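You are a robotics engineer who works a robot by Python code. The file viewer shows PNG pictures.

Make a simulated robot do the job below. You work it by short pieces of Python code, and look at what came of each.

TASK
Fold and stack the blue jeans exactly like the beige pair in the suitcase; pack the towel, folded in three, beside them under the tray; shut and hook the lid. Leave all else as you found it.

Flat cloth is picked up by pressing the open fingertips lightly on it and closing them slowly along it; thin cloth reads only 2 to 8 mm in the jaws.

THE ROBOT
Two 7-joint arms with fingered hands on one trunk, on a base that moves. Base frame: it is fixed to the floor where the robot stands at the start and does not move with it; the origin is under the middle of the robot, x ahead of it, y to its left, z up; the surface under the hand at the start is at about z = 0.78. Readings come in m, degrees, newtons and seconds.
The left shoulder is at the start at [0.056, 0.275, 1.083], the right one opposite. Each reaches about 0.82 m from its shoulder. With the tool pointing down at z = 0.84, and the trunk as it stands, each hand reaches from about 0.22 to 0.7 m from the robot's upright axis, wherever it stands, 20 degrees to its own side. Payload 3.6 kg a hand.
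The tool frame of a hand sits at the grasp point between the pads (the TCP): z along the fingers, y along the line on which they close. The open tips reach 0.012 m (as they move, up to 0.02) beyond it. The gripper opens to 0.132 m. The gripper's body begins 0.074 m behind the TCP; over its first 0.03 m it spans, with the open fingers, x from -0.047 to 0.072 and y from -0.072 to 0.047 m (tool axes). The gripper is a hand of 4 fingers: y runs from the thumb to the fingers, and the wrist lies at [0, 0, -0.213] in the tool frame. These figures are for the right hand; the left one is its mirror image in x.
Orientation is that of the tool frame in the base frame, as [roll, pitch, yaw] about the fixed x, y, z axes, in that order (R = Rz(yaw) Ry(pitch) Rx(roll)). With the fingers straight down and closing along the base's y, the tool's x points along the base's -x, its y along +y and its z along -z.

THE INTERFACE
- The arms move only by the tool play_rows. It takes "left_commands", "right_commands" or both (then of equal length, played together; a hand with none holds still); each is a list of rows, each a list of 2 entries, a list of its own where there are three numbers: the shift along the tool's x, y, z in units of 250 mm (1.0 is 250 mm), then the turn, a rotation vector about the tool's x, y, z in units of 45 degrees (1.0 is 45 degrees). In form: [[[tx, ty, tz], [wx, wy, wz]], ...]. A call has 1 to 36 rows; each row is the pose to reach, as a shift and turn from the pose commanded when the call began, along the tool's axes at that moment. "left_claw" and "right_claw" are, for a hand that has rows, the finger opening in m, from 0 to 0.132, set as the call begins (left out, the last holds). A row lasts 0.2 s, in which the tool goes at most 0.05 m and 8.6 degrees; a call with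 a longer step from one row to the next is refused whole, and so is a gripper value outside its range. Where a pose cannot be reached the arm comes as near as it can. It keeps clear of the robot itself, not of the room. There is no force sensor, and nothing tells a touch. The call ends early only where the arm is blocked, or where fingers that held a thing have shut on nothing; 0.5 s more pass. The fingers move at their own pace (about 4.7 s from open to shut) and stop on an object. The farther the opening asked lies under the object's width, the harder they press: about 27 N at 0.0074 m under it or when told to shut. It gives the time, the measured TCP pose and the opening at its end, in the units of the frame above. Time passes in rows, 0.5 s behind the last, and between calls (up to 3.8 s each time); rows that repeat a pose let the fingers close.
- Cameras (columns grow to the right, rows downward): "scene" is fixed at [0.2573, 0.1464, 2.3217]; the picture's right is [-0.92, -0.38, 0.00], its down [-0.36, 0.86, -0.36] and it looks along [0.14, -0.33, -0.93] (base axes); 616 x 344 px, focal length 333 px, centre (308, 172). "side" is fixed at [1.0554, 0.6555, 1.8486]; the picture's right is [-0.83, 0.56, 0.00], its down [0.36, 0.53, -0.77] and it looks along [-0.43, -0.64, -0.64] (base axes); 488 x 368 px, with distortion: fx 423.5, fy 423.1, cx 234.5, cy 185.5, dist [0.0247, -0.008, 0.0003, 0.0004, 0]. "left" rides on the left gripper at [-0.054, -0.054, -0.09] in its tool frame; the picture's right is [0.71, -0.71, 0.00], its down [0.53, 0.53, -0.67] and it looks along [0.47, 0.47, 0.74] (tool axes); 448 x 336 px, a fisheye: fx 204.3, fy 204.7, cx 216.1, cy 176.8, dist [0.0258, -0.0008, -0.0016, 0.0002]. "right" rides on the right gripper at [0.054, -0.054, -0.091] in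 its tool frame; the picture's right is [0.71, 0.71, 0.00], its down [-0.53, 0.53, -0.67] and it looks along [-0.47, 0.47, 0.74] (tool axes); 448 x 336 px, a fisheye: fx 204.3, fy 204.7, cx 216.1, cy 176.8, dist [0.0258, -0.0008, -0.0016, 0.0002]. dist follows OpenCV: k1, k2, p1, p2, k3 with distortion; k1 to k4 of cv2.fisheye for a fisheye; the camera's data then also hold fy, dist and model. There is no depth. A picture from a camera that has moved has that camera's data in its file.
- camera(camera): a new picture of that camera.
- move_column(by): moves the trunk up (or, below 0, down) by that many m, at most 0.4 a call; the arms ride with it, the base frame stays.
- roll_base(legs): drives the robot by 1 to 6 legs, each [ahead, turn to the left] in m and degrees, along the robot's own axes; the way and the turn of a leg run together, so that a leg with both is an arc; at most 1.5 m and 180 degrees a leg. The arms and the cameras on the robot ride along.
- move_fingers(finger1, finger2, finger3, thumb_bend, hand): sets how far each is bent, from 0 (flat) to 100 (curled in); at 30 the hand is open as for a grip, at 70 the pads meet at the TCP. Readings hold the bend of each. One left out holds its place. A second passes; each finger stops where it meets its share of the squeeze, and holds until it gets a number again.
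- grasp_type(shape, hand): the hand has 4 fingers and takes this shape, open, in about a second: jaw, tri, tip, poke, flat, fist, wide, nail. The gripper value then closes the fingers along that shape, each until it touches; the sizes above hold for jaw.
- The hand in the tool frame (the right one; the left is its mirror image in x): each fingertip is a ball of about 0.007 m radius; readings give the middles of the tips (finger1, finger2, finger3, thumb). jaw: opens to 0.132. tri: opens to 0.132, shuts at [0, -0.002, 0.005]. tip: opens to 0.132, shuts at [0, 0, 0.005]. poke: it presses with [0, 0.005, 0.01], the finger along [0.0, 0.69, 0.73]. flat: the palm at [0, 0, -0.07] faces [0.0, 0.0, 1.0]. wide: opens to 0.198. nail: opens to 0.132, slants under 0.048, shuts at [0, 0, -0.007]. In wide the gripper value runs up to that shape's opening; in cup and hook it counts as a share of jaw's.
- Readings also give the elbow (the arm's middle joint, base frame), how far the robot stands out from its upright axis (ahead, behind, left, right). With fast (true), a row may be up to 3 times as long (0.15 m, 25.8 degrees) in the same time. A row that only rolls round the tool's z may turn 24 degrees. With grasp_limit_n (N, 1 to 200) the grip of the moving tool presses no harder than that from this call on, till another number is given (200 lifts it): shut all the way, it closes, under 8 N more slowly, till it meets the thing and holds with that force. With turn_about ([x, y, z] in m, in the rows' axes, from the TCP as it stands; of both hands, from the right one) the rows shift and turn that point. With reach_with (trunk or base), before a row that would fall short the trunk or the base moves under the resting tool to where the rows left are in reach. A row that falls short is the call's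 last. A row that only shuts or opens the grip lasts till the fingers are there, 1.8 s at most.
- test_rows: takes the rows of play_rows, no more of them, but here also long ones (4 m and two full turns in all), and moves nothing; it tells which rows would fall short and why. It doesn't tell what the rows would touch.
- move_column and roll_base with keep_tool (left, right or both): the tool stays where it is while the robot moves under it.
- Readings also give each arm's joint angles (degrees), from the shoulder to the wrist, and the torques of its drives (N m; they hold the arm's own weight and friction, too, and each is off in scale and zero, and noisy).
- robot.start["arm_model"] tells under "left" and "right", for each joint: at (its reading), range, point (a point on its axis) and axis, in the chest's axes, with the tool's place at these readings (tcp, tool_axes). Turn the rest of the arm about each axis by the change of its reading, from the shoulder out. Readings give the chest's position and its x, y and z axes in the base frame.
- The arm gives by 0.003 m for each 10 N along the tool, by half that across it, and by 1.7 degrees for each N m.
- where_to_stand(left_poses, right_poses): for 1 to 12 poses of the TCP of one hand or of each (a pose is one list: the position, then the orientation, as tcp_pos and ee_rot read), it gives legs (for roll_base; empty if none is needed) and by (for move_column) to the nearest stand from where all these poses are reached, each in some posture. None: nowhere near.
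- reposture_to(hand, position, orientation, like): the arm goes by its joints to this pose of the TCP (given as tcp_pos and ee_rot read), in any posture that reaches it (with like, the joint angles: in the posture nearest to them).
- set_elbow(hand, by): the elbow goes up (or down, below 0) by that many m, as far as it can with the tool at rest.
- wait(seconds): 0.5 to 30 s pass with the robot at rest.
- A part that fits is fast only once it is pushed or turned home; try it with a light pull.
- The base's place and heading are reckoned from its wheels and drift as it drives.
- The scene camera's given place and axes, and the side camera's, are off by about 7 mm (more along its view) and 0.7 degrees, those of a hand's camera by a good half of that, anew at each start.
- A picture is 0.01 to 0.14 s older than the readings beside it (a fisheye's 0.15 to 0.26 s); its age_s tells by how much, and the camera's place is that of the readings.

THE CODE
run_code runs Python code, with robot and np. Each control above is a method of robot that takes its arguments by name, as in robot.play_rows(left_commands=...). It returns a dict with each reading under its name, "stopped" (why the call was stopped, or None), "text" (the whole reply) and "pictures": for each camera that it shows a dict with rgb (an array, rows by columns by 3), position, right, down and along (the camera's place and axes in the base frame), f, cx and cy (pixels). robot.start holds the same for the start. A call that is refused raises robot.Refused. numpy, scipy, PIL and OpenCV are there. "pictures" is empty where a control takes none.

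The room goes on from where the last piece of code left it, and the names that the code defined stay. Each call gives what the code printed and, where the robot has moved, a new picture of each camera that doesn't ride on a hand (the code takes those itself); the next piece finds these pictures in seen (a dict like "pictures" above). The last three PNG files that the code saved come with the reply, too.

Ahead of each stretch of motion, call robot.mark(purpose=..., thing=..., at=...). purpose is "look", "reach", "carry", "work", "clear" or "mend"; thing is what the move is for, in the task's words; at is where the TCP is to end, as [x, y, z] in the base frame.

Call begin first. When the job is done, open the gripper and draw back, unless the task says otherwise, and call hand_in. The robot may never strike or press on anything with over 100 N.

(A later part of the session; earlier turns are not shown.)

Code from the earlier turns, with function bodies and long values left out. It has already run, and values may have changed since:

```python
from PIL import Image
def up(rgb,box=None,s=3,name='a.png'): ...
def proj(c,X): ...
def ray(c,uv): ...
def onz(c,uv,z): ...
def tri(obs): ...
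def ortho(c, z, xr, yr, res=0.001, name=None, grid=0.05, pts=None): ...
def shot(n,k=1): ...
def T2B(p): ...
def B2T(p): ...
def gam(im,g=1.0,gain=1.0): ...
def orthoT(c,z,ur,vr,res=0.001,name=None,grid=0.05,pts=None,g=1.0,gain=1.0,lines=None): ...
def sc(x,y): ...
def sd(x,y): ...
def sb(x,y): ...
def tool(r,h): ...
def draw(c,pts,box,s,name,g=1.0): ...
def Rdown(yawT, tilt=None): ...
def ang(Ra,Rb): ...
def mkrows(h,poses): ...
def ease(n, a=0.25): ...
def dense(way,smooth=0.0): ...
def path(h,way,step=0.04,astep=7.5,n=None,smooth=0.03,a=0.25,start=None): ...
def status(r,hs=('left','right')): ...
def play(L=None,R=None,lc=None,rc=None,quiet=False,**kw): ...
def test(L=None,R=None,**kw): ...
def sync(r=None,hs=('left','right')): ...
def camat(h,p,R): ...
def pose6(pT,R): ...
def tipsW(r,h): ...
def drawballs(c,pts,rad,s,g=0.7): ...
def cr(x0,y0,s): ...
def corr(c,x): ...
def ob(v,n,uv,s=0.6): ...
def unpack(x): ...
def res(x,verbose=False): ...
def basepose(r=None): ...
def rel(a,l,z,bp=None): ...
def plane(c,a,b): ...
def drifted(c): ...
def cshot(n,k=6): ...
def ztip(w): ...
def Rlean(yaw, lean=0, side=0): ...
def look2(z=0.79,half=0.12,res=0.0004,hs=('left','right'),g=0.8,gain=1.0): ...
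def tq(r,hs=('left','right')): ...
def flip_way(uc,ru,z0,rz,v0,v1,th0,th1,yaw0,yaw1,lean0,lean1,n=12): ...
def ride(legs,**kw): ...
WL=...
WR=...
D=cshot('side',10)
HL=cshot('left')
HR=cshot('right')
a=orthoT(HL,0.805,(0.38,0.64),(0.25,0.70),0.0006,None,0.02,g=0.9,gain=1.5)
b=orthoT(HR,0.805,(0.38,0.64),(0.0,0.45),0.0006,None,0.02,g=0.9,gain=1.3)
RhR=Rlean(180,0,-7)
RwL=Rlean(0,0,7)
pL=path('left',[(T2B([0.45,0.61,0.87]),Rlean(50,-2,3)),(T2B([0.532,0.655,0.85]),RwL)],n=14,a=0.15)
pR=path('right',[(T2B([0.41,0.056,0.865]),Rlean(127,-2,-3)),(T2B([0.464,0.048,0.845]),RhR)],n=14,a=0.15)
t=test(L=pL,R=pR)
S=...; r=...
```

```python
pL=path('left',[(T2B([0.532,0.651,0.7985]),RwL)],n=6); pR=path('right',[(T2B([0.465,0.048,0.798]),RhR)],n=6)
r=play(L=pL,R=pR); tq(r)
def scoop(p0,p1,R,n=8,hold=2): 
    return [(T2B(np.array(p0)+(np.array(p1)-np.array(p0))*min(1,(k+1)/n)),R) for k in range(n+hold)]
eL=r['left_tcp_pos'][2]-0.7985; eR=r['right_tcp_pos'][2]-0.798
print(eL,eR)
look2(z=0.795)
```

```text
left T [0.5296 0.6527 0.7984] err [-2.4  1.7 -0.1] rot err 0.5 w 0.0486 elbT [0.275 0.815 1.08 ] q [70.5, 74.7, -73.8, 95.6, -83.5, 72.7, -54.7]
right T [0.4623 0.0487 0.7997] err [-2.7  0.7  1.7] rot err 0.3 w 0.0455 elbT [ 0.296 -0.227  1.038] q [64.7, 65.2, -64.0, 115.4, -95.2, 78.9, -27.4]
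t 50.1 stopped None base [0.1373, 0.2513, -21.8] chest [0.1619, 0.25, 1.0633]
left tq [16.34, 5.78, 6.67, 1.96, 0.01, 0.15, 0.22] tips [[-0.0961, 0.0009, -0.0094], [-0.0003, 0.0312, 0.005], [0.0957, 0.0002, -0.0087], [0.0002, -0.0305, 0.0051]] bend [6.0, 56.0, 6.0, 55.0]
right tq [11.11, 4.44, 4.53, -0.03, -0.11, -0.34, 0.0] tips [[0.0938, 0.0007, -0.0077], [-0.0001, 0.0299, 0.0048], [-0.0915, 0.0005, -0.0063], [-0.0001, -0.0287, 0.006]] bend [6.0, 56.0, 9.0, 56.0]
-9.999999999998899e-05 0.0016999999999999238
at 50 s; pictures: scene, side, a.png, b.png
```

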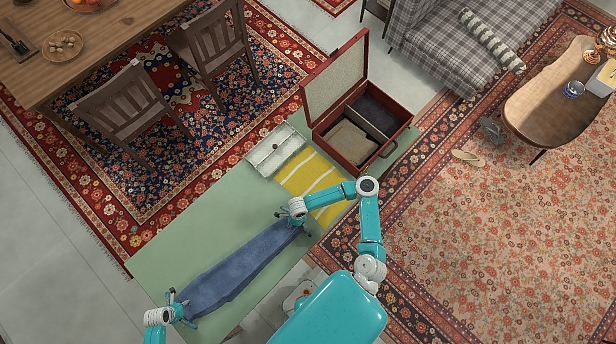

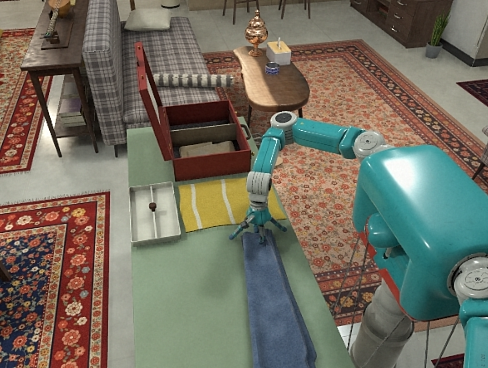

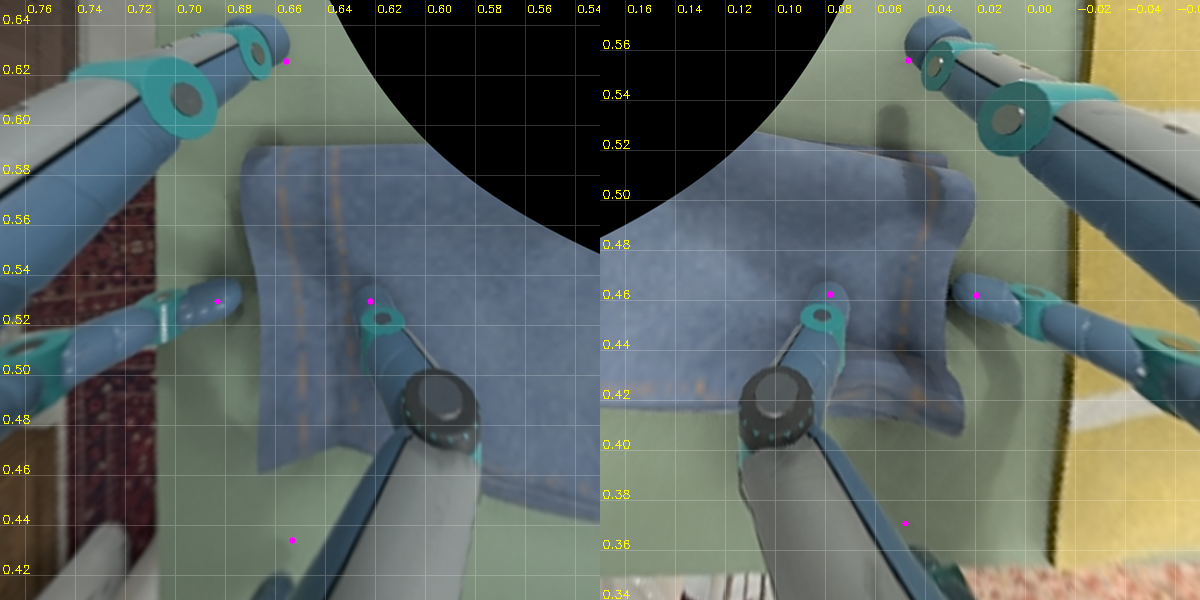

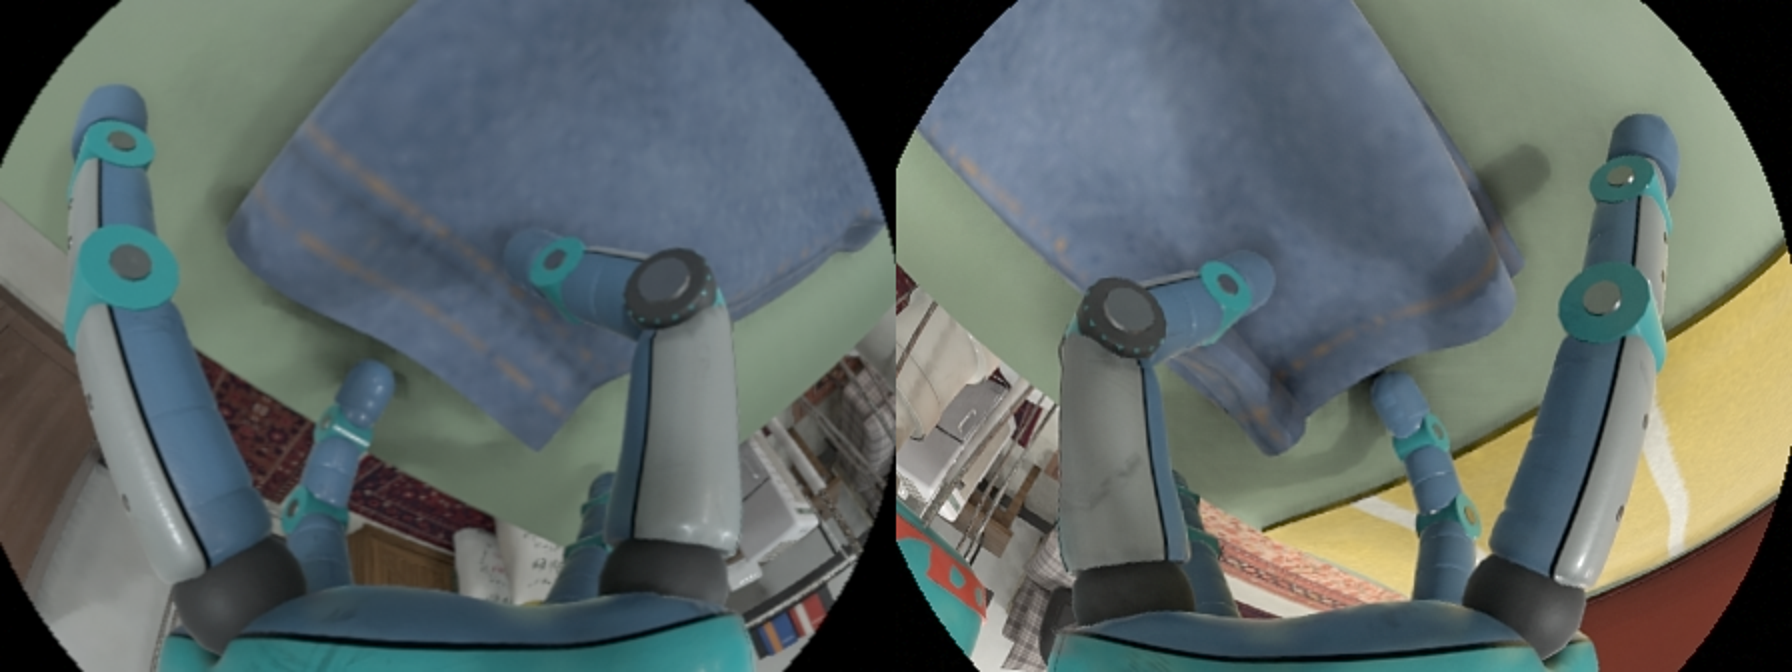

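```python
pL=[(T2B([0.532,0.651,0.7955]),RwL)]+scoop([0.532,0.651,0.7955],[0.532,0.629,0.7935],RwL,8,1)
pR=[(T2B([0.465,0.048,0.798]),RhR)]+scoop([0.465,0.048,0.798],[0.465,0.068,0.7965],RhR,8,1)
r=play(L=pL,R=pR,lc=0.0,rc=0.0); tq(r)
def zoom2(box=(110,70,350,260),s=4,hs=('left','right'),name='a.png',g=0.8,gain=1.3):
    ims=[]
    for h in hs:
        shot(h,3); c=cshot(h); globals()['HL' if h=='left' else 'HR']=c; ims.append(gam(c['rgb'],g,gain)[box[1]:box[3],box[0]:box[2]])
    up(np.hstack(ims),None,s,name)
zoom2()
D=cshot('side',6); up(gam(D['rgb'],0.8,1.3),(215,180,335,290),7,'b.png')
```

```text
left T [0.5301 0.6303 0.7955] err [-1.9  1.3  2. ] rot err 0.5 w 0.0064 elbT [0.285 0.807 1.076] q [71.1, 72.3, -74.0, 96.8, -85.0, 72.6, -51.0]
right T [0.4623 0.0685 0.7989] err [-2.7  0.5  2.4] rot err 0.2 w 0.0049 elbT [ 0.307 -0.215  1.033] q [65.7, 62.0, -64.5, 115.1, -96.3, 79.7, -24.5]
t 52.6 stopped None base [0.1373, 0.2513, -21.8] chest [0.1616, 0.25, 1.0632]
left tq [14.65, 4.19, 4.88, 2.15, 0.06, 0.21, 0.08] tips [[-0.0893, -0.001, -0.0037], [0.0002, 0.011, 0.0053], [0.0902, 0.0001, -0.0036], [-0.0007, -0.0063, 0.0026]] bend [13.0, 68.0, 12.0, 68.0]
right tq [10.6, 4.64, 4.28, 0.18, -0.03, -0.03, 0.0] tips [[0.0903, -0.0002, -0.0052], [0.0, 0.007, 0.0041], [-0.0906, -0.0002, -0.0052], [0.0002, -0.0087, 0.004]] bend [11.0, 70.0, 10.0, 68.0]
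at 53 s; pictures: scene, side, a.png, b.png
```

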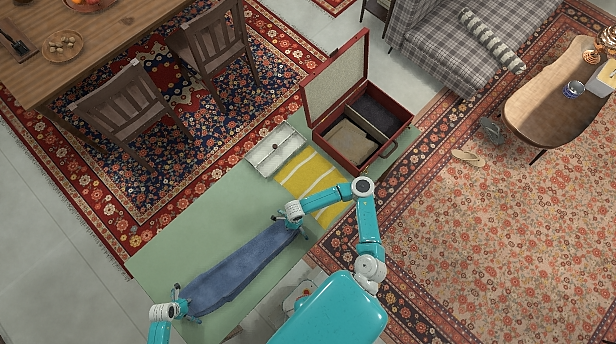

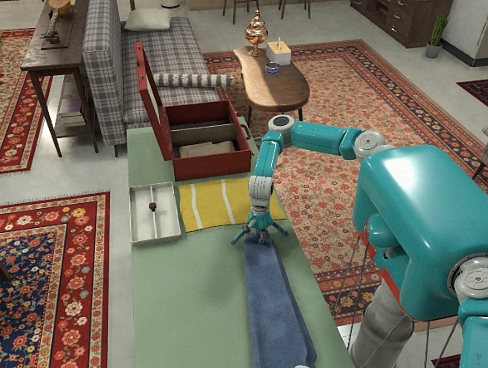

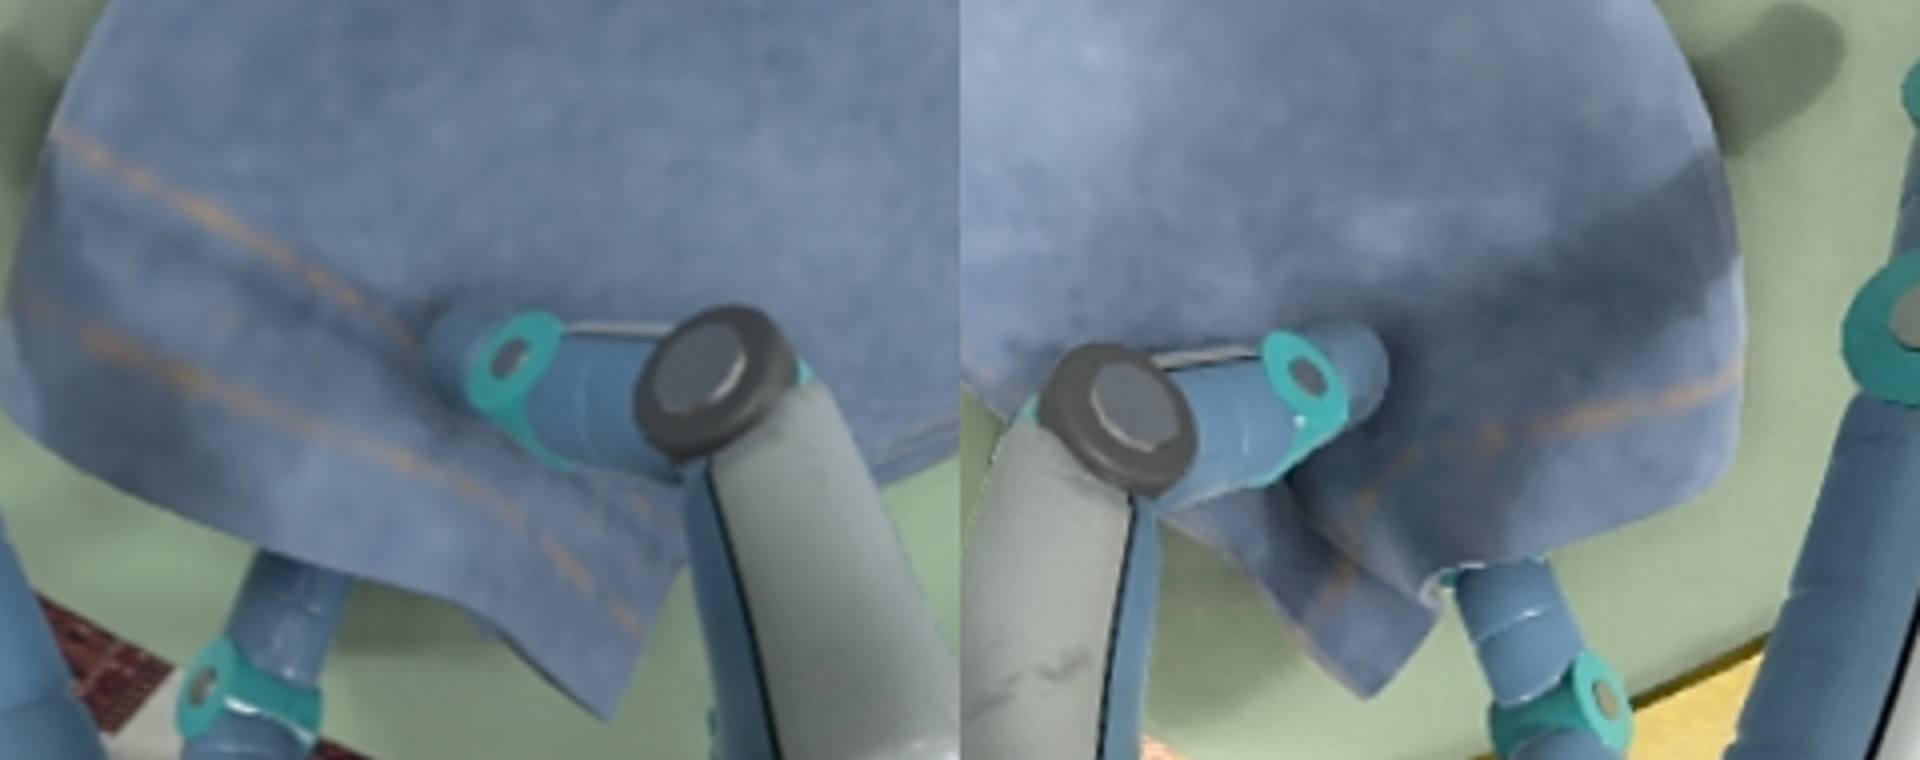

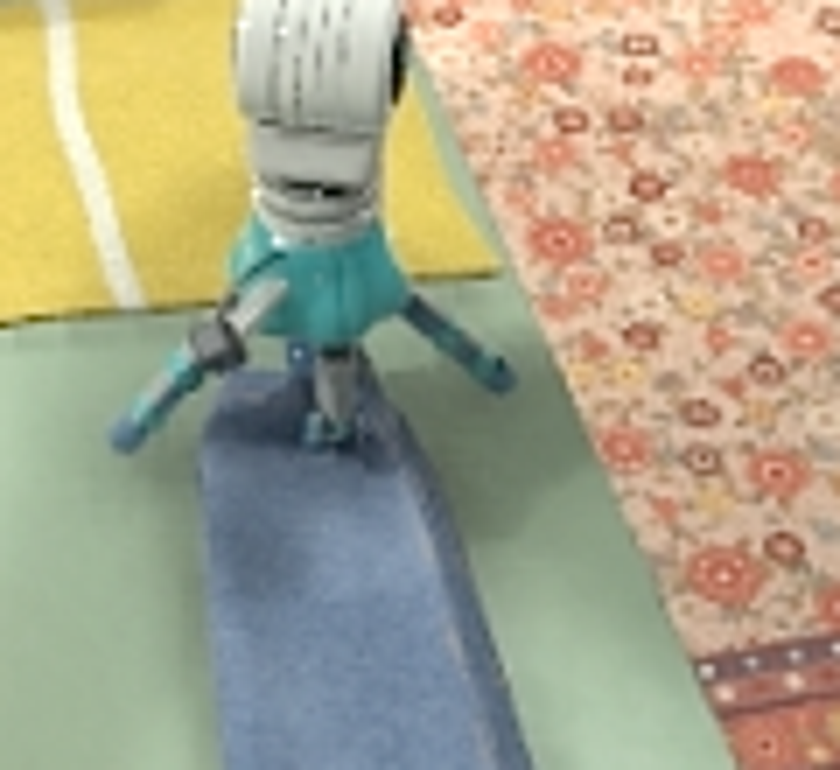

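```python
def flipv(vc,rv,z0,rz,u0,u1,th0,th1,yaw,s0,s1,sg=1,n=14):
    W=[]
    for k in range(1,n+1):
        f=k/n; th=np.radians(th0+(th1-th0)*f)
        W.append((T2B([u0+(u1-u0)*f,vc-sg*rv*np.cos(th),z0+rz*np.sin(th)]),Rlean(yaw,0,s0+(s1-s0)*f)))
    return W
for s1 in(45,35):
    WR=flipv(0.178,0.108,0.803,0.09,0.465,0.466,5,163,180,-7,s1)
    pR=path('right',WR,n=16,smooth=0.01); print(s1,B2T(pR[-1][0])); t=test(R=pR)
```

```text
45 [0.466  0.2813 0.8293]
right hand would fall short: row 14, 15, 16 (row 14: the arm would meet the robot's body; short by 0.008 m and 2.0 degrees; no clear posture reaches the last pose from here; it does with the tool turned by [14.0, -6.0, 0.0] degrees about the base axes; with reach_with the robot looks for a place from which the rows are in reach)
right fingertips at the last pose, as now bent (base frame): [[0.619, 0.062, 0.833], [0.532, 0.085, 0.833], [0.451, 0.129, 0.834], [0.535, 0.095, 0.822]]
35 [0.466  0.2813 0.8293]
every row is in reach
right fingertips at the last pose, as now bent (base frame): [[0.619, 0.061, 0.834], [0.532, 0.085, 0.831], [0.451, 0.129, 0.835], [0.536, 0.096, 0.823]]
at 53 s; pictures: scene, side
```

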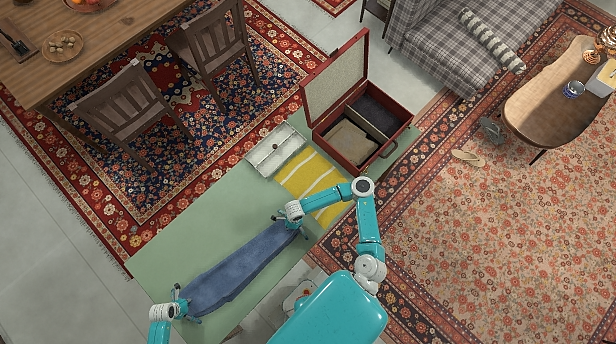

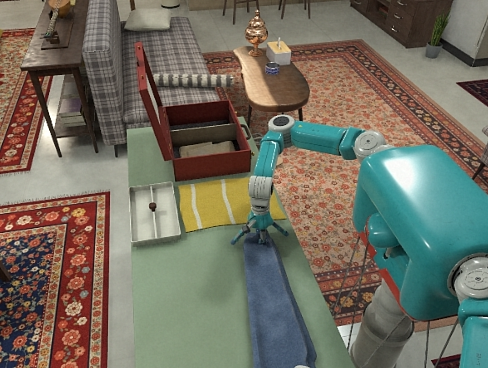

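```python
robot.mark(purpose='work',thing='blue jeans, hems folded in',at=pR[-1][0].tolist())
r=play(R=pR); tq(r)
shot('right',2); HR=cshot('right'); up(gam(HR['rgb'],0.8,1.2),None,3,'a.png')
D=cshot('side',6); up(gam(D['rgb'],0.8,1.3),(215,220,345,368),7,'b.png')
S=cshot('scene'); orthoT(S,0.80,(0.28,0.72),(-0.1,0.75),0.0007,'c.png',0.05)
```

```text
right T [0.4633 0.2819 0.8302] err [-2.7  0.6  0.9] rot err 0.4 w 0.0049 elbT [0.378 0.129 1.091] q [102.4, 2.2, -92.6, 64.8, -83.7, 106.1, -9.6]
t 56.2 stopped None base [0.1373, 0.2513, -21.8] chest [0.162, 0.2498, 1.0634]
left tq [14.69, 5.39, 5.33, 1.09, -0.02, 0.31, 0.16] tips [[-0.0748, 0.0, 0.0041], [0.0002, 0.011, 0.0053], [0.0751, 0.0002, 0.003], [-0.0007, -0.0063, 0.0026]] bend [28.0, 68.0, 28.0, 68.0]
right tq [14.13, 5.34, 4.14, -0.99, -0.19, 0.24, 0.06] tips [[0.0797, 0.0, 0.0028], [0.0001, 0.0071, 0.0057], [-0.0824, 0.0004, 0.0003], [0.0003, -0.0065, 0.0034]] bend [24.0, 70.0, 20.0, 68.0]
at 56 s; pictures: scene, side, a.png, b.png, c.png
```

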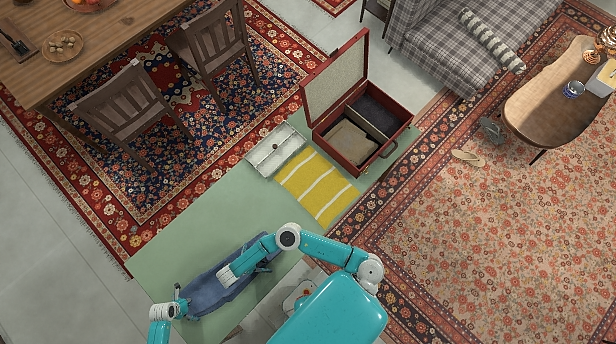

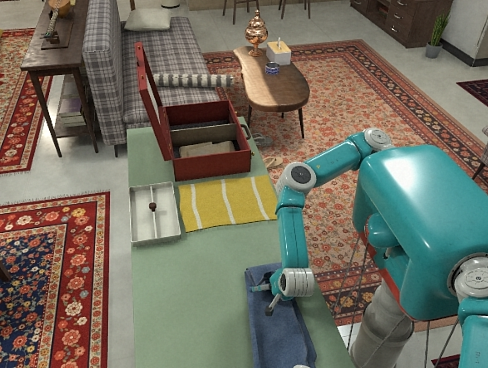

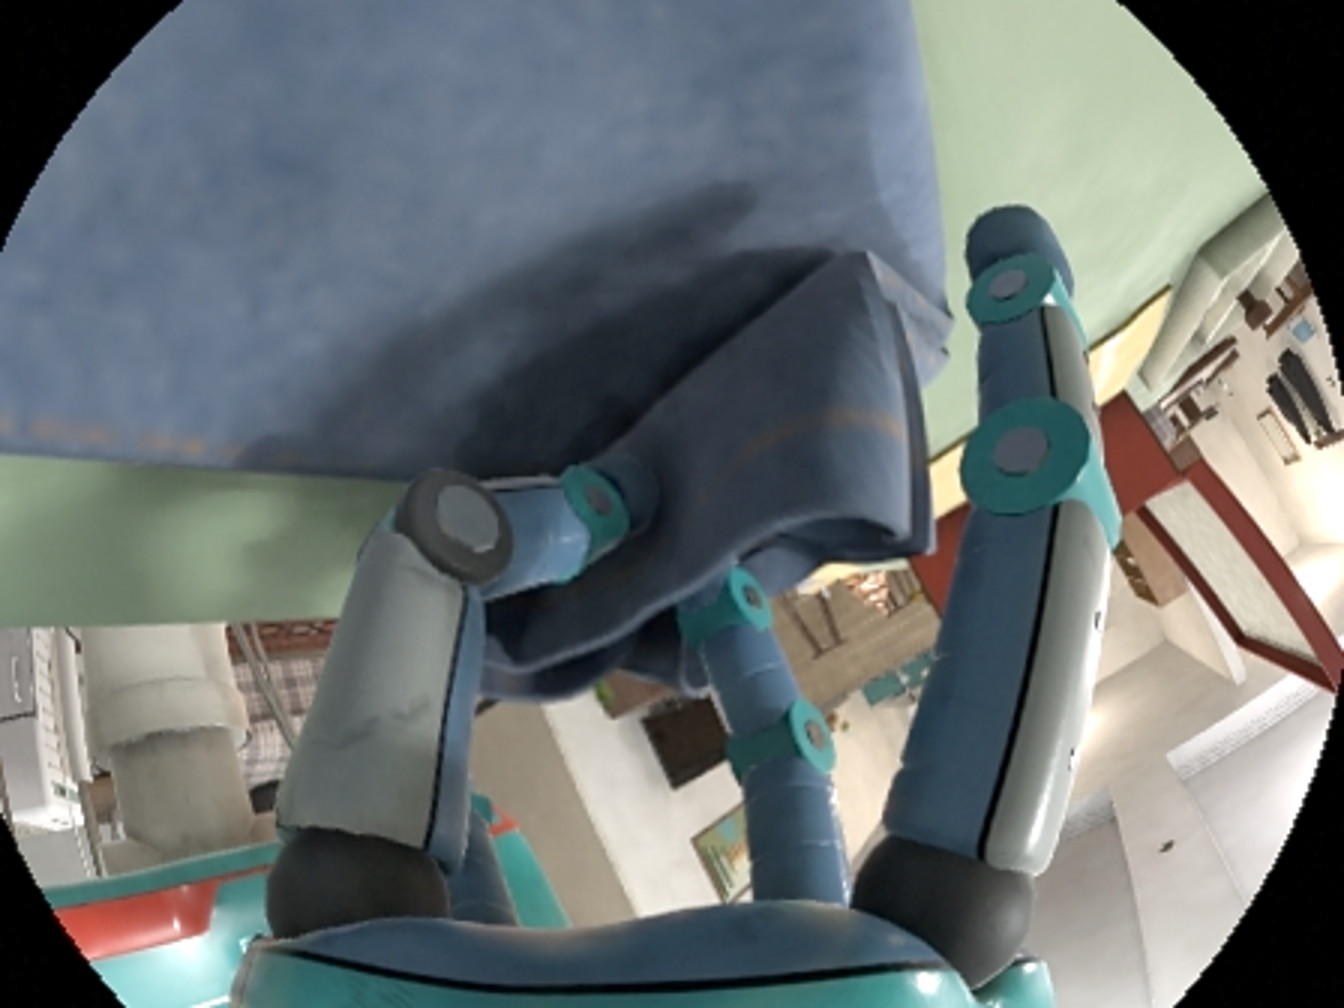

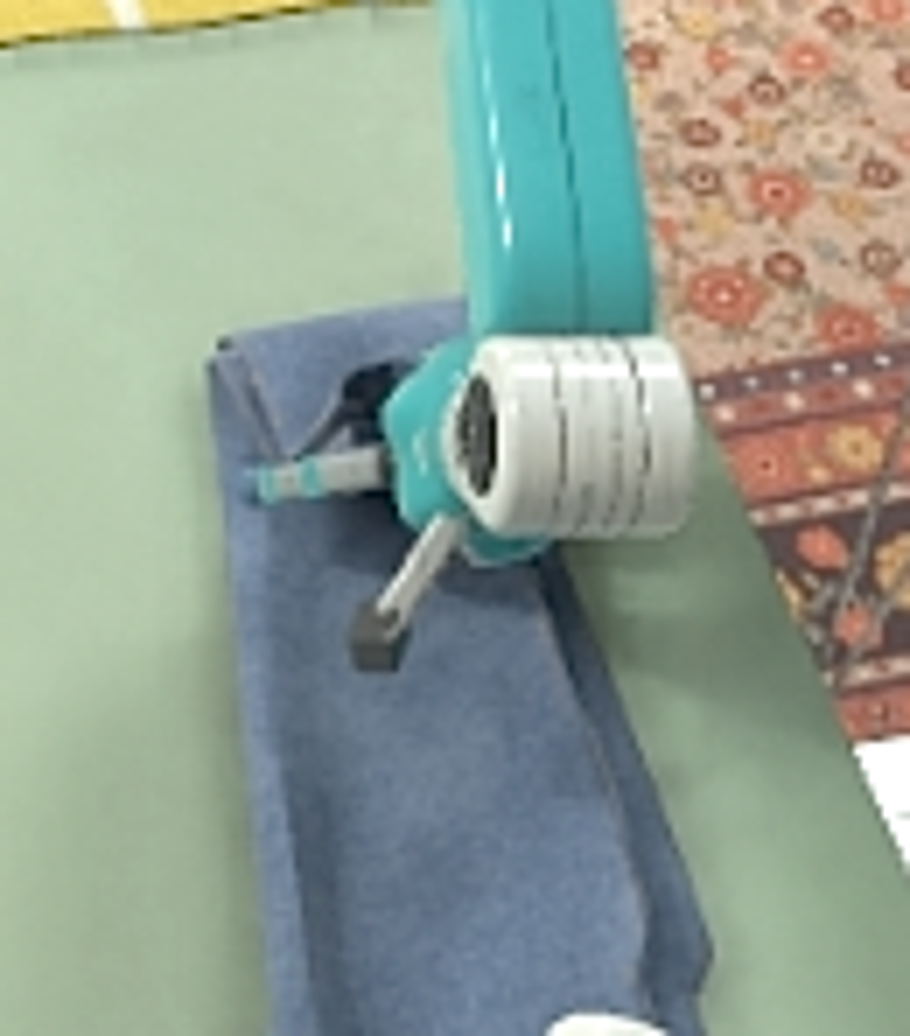

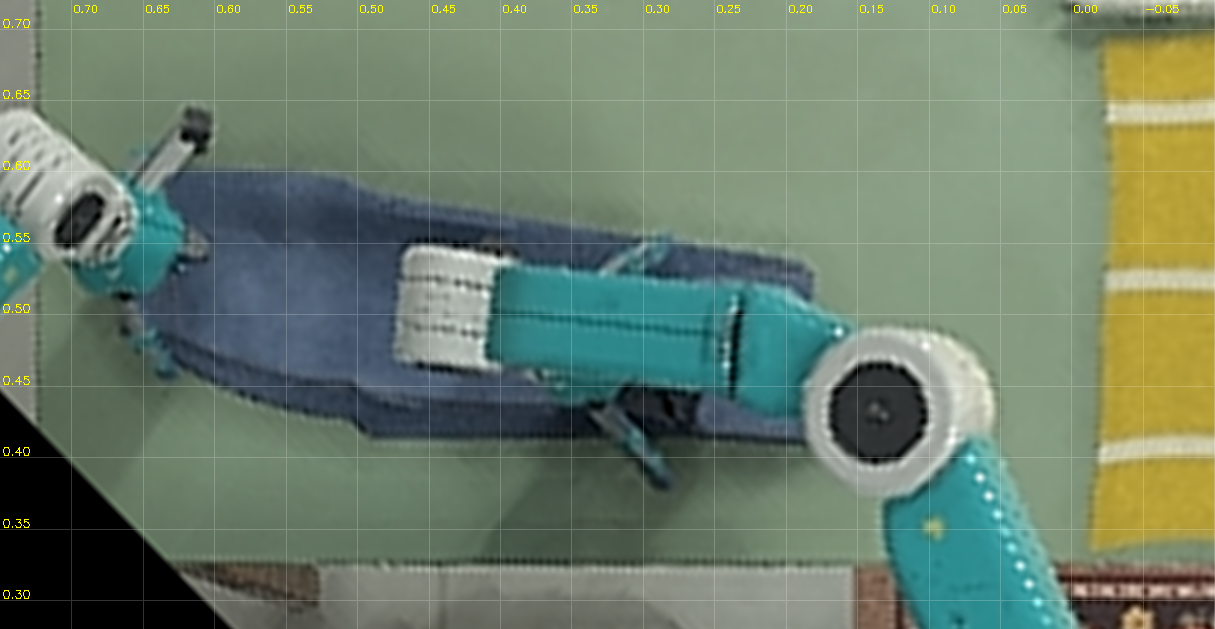

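```python
robot.mark(purpose='clear',thing='blue jeans, hems',at=T2B([0.466,0.34,0.88]).tolist())
pR=[(T2B([0.466,v,z]),Rlean(180,0,s)) for v,z,s in[(0.282,0.829,34),(0.284,0.829,32),(0.288,0.828,29),(0.296,0.826,25),(0.307,0.824,20),(0.321,0.823,15),(0.337,0.823,10),(0.349,0.828,6),(0.354,0.845,3),(0.35,0.868,0),(0.342,0.882,0)]]
r=play(R=pR,rc=0.036); tq(r,['right'])
shot('right',2); HR=cshot('right'); up(gam(HR['rgb'],0.8,1.2),None,3,'a.png')
D=cshot('side',6); up(gam(D['rgb'],0.8,1.3),(215,220,345,368),7,'b.png')
orthoT(HR,0.808,(0.36,0.62),(0.12,0.45),0.0004,'c.png',0.02,g=0.8,gain=1.2)
```

```text
right T [0.4634 0.3419 0.8835] err [-2.6 -0.1  1.5] rot err 0.2 w 0.0367 elbT [0.396 0.051 1.127] q [103.1, 18.2, -80.4, 82.7, -80.6, 83.2, -5.5]
t 58.9 stopped None base [0.1373, 0.2513, -21.8] chest [0.1619, 0.2494, 1.0626]
right tq [14.72, 4.27, 5.49, -1.33, 0.04, 0.03, -0.03] tips [[0.0961, -0.0002, -0.0088], [0.0004, 0.0247, 0.0051], [-0.0958, 0.0001, -0.0088], [-0.0002, -0.0242, 0.0042]] bend [6.0, 59.0, 6.0, 59.0]
at 59 s; pictures: scene, side, a.png, b.png, c.png
```

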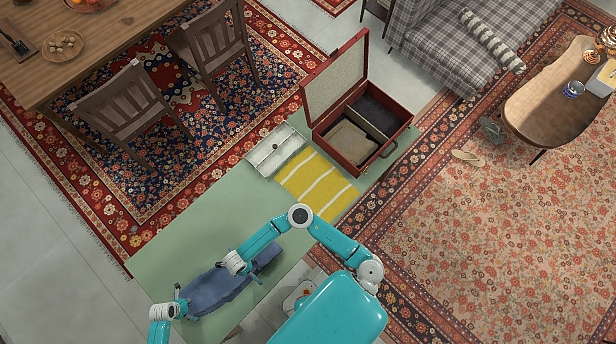

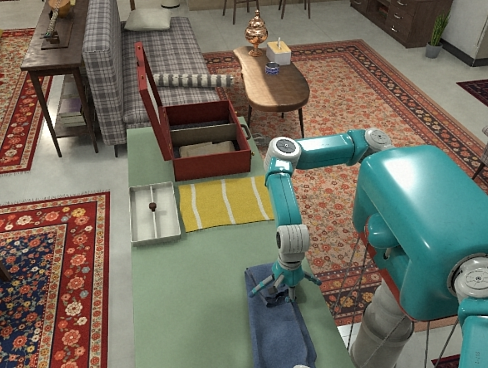

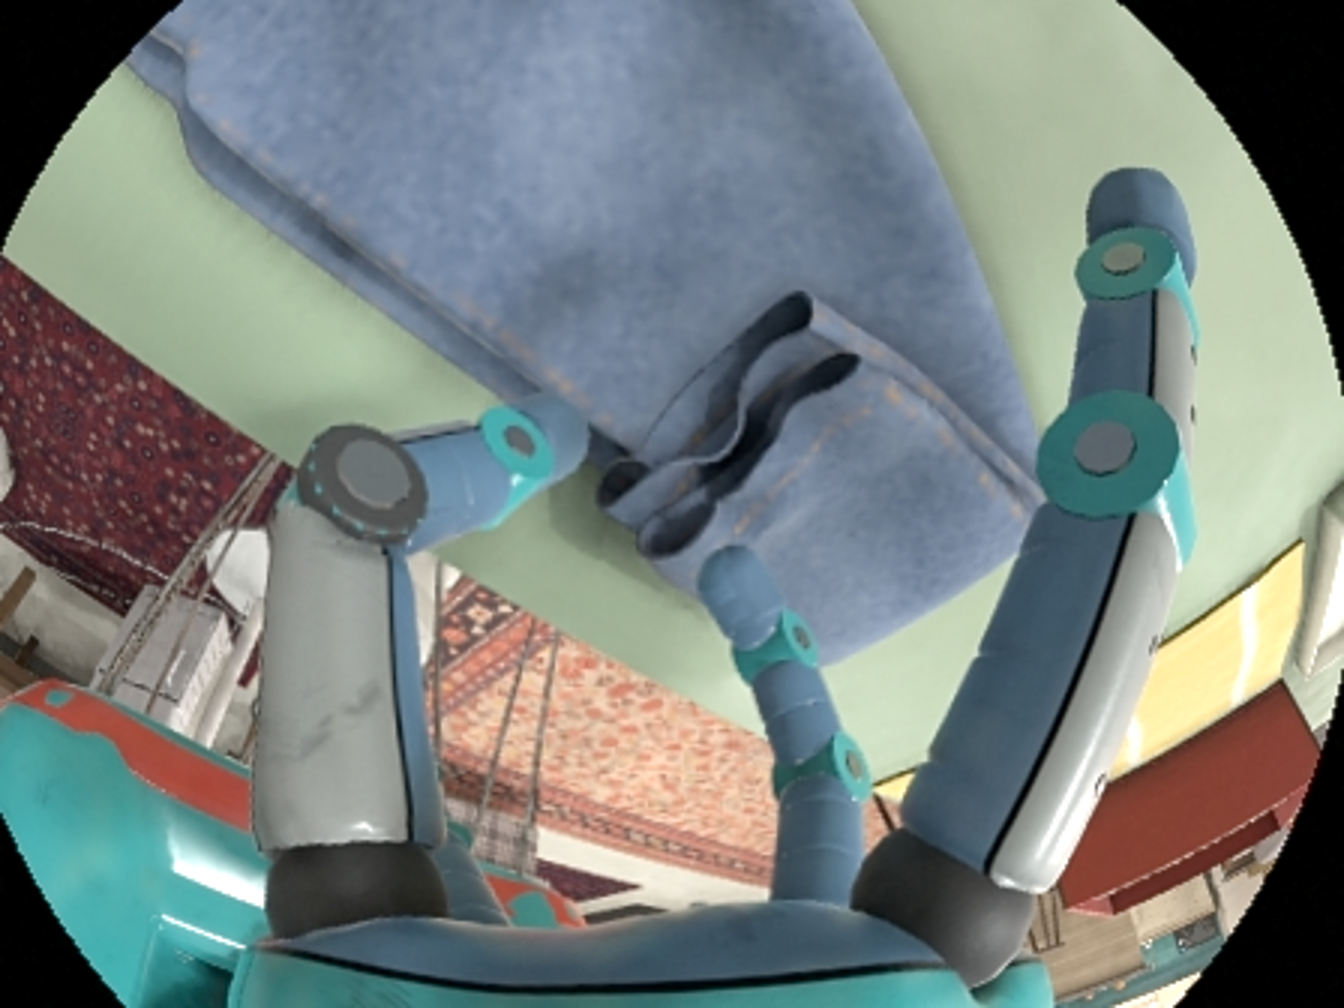

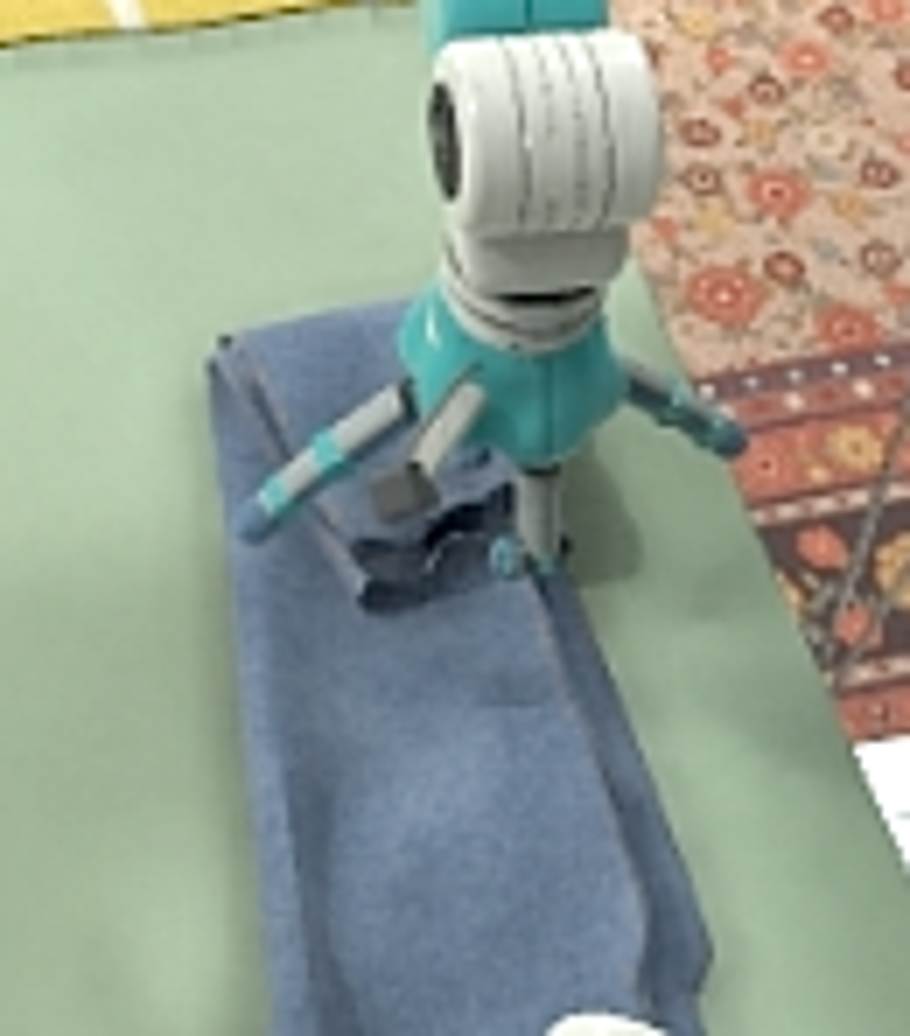

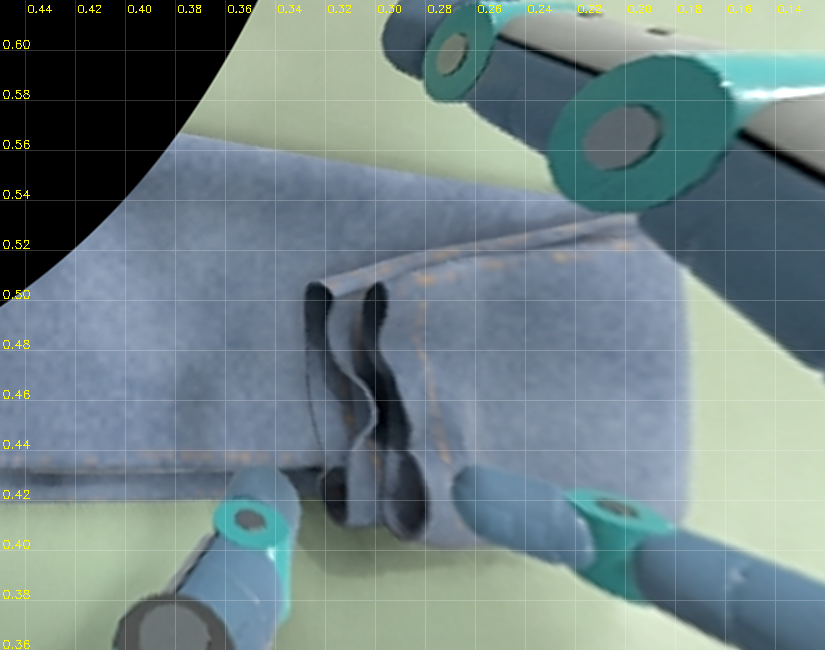

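```python
robot.mark(purpose='work',thing='blue jeans, waist folded on top',at=T2B([0.527,0.2,0.845]).tolist())
WL=[]
for f in np.linspace(0.1,1,10):
    th=np.radians(4+59*f); WL.append((T2B([0.532-0.02*f,0.415+0.213*np.cos(th),0.798+0.178*np.sin(th)]),Rlean(8*f,0,7-15*f)))
pL=path('left',WL,n=12,smooth=0.01)
pR=path('right',[(T2B([0.47,0.28,0.905]),Rlean(183)),(T2B([0.49,0.08,0.91]),Rlean(200))],n=12)
print(B2T(pL[-1][0]))
t=test(L=pL,R=pR)
if 'every row is in reach' in t['text']:
    r=play(L=pL,R=pR); tq(r)
    shot('left',2); HL=cshot('left'); up(gam(HL['rgb'],0.8,1.2),None,3,'a.png')
    S=cshot('scene'); orthoT(S,0.80,(0.28,0.72),(-0.1,0.75),0.0007,'c.png',0.05)
```

```text
[0.512  0.5117 0.9566]
every row is in reach
left fingertips at the last pose, as now bent (base frame): [[0.735, 0.274, 0.954], [0.665, 0.302, 0.953], [0.59, 0.308, 0.951], [0.661, 0.285, 0.952]]
right fingertips at the last pose, as now bent (base frame): [[0.579, -0.106, 0.92], [0.482, -0.128, 0.906], [0.387, -0.101, 0.92], [0.483, -0.08, 0.906]]
left T [0.5103 0.5129 0.9558] err [-1.7  1.2 -0.8] rot err 0.2 w 0.0064 elbT [0.35  0.722 1.154] q [96.7, 58.2, -73.4, 101.6, -80.5, 99.5, -17.8]
right T [0.487  0.0805 0.9106] err [-3.   0.5  0.6] rot err 0.2 w 0.0367 elbT [ 0.333 -0.181  1.141] q [93.1, 62.2, -77.4, 109.5, -79.8, 85.2, -43.6]
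t 61.7 stopped None base [0.1373, 0.2513, -21.8] chest [0.1622, 0.2495, 1.0628]
left tq [18.83, 4.09, 6.79, 0.5, -0.04, 0.21, 0.19] tips [[-0.0748, 0.0, 0.0041], [0.0, 0.0103, 0.0062], [0.0751, 0.0002, 0.003], [0.0007, -0.005, 0.0028]] bend [28.0, 67.0, 28.0, 68.0]
right tq [13.34, 3.25, 5.38, -1.06, -0.04, -0.01, 0.07] tips [[0.0961, -0.0002, -0.0088], [0.0004, 0.0247, 0.0051], [-0.0958, 0.0001, -0.0088], [-0.0002, -0.0242, 0.0042]] bend [6.0, 59.0, 6.0, 59.0]
at 62 s; pictures: scene, side, a.png, c.png
```

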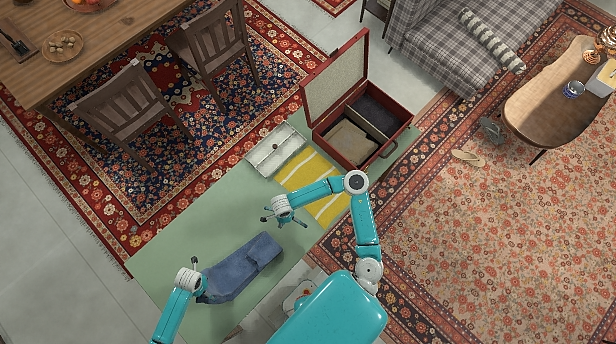

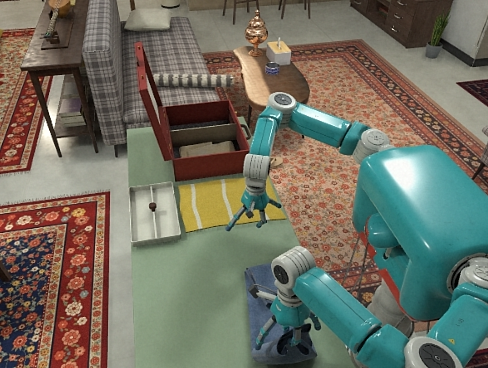

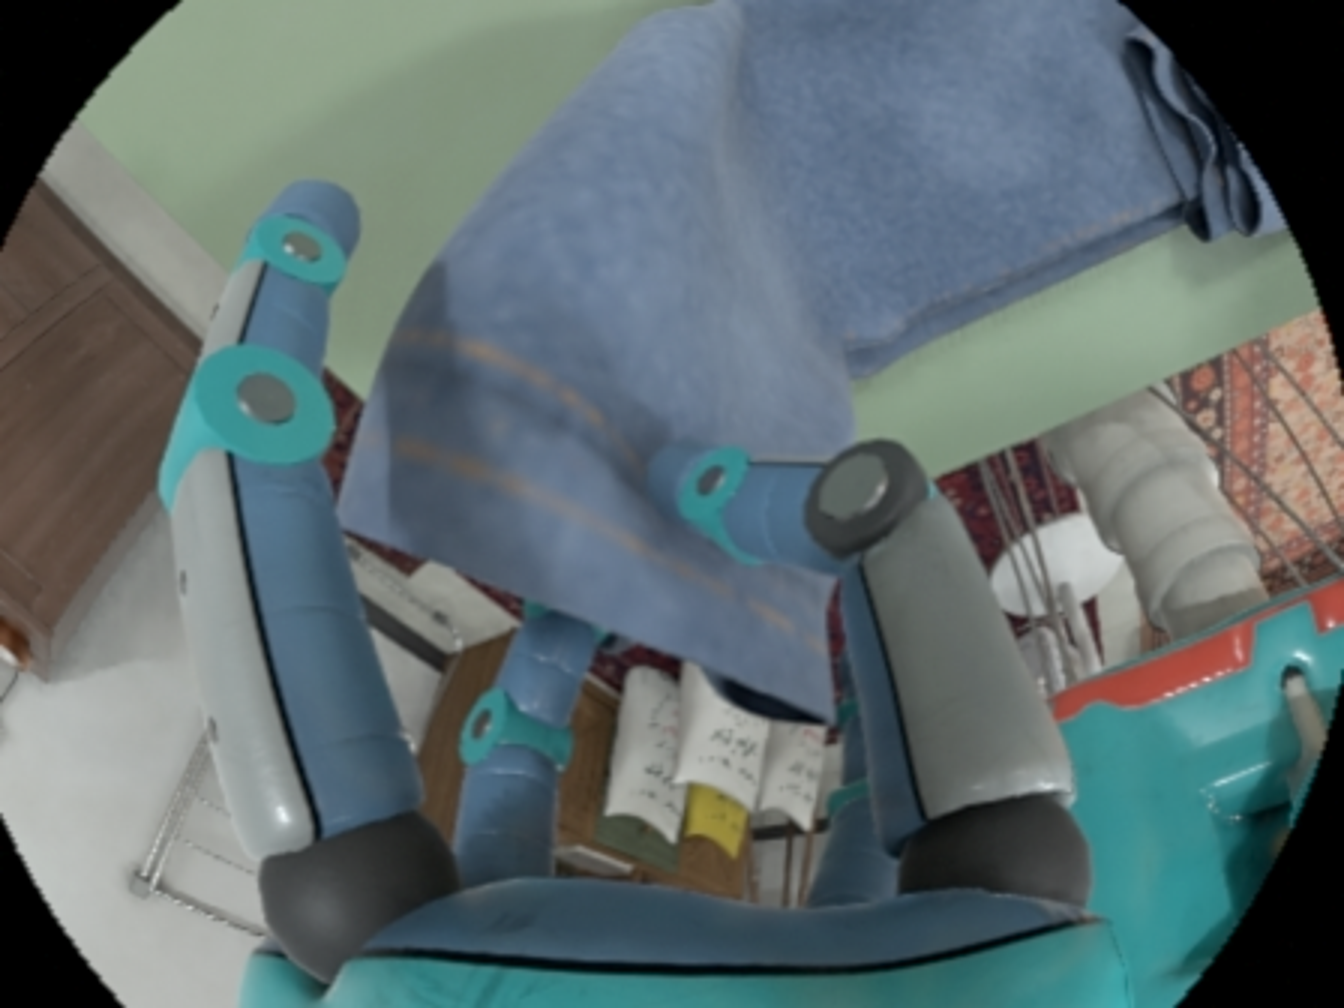

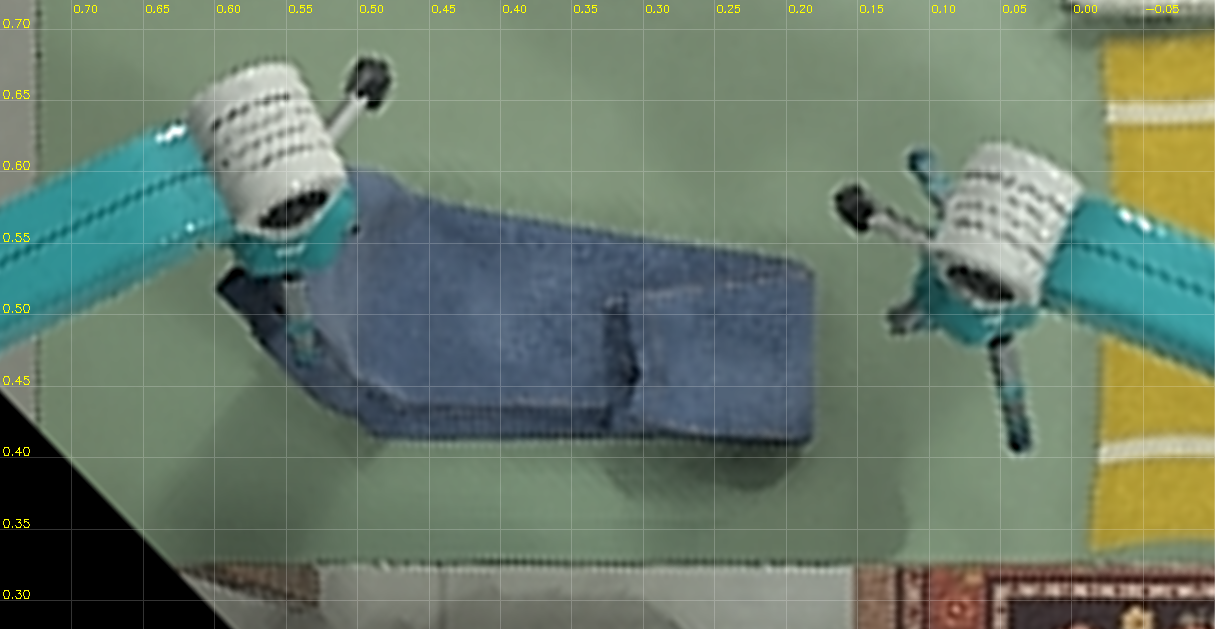

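```python
D=cshot('side',10); up(gam(D['rgb'],0.7,1.3),(235,280,335,368),10,'a.png')
S=cshot('scene',10); up(gam(S['rgb'],0.7,1.3),(170,240,270,320),11,'b.png')
HR=cshot('right'); up(gam(HR['rgb'],0.8,1.2),None,2,'c.png')
```

```text
at 62 s; pictures: a.png, b.png, c.png
```

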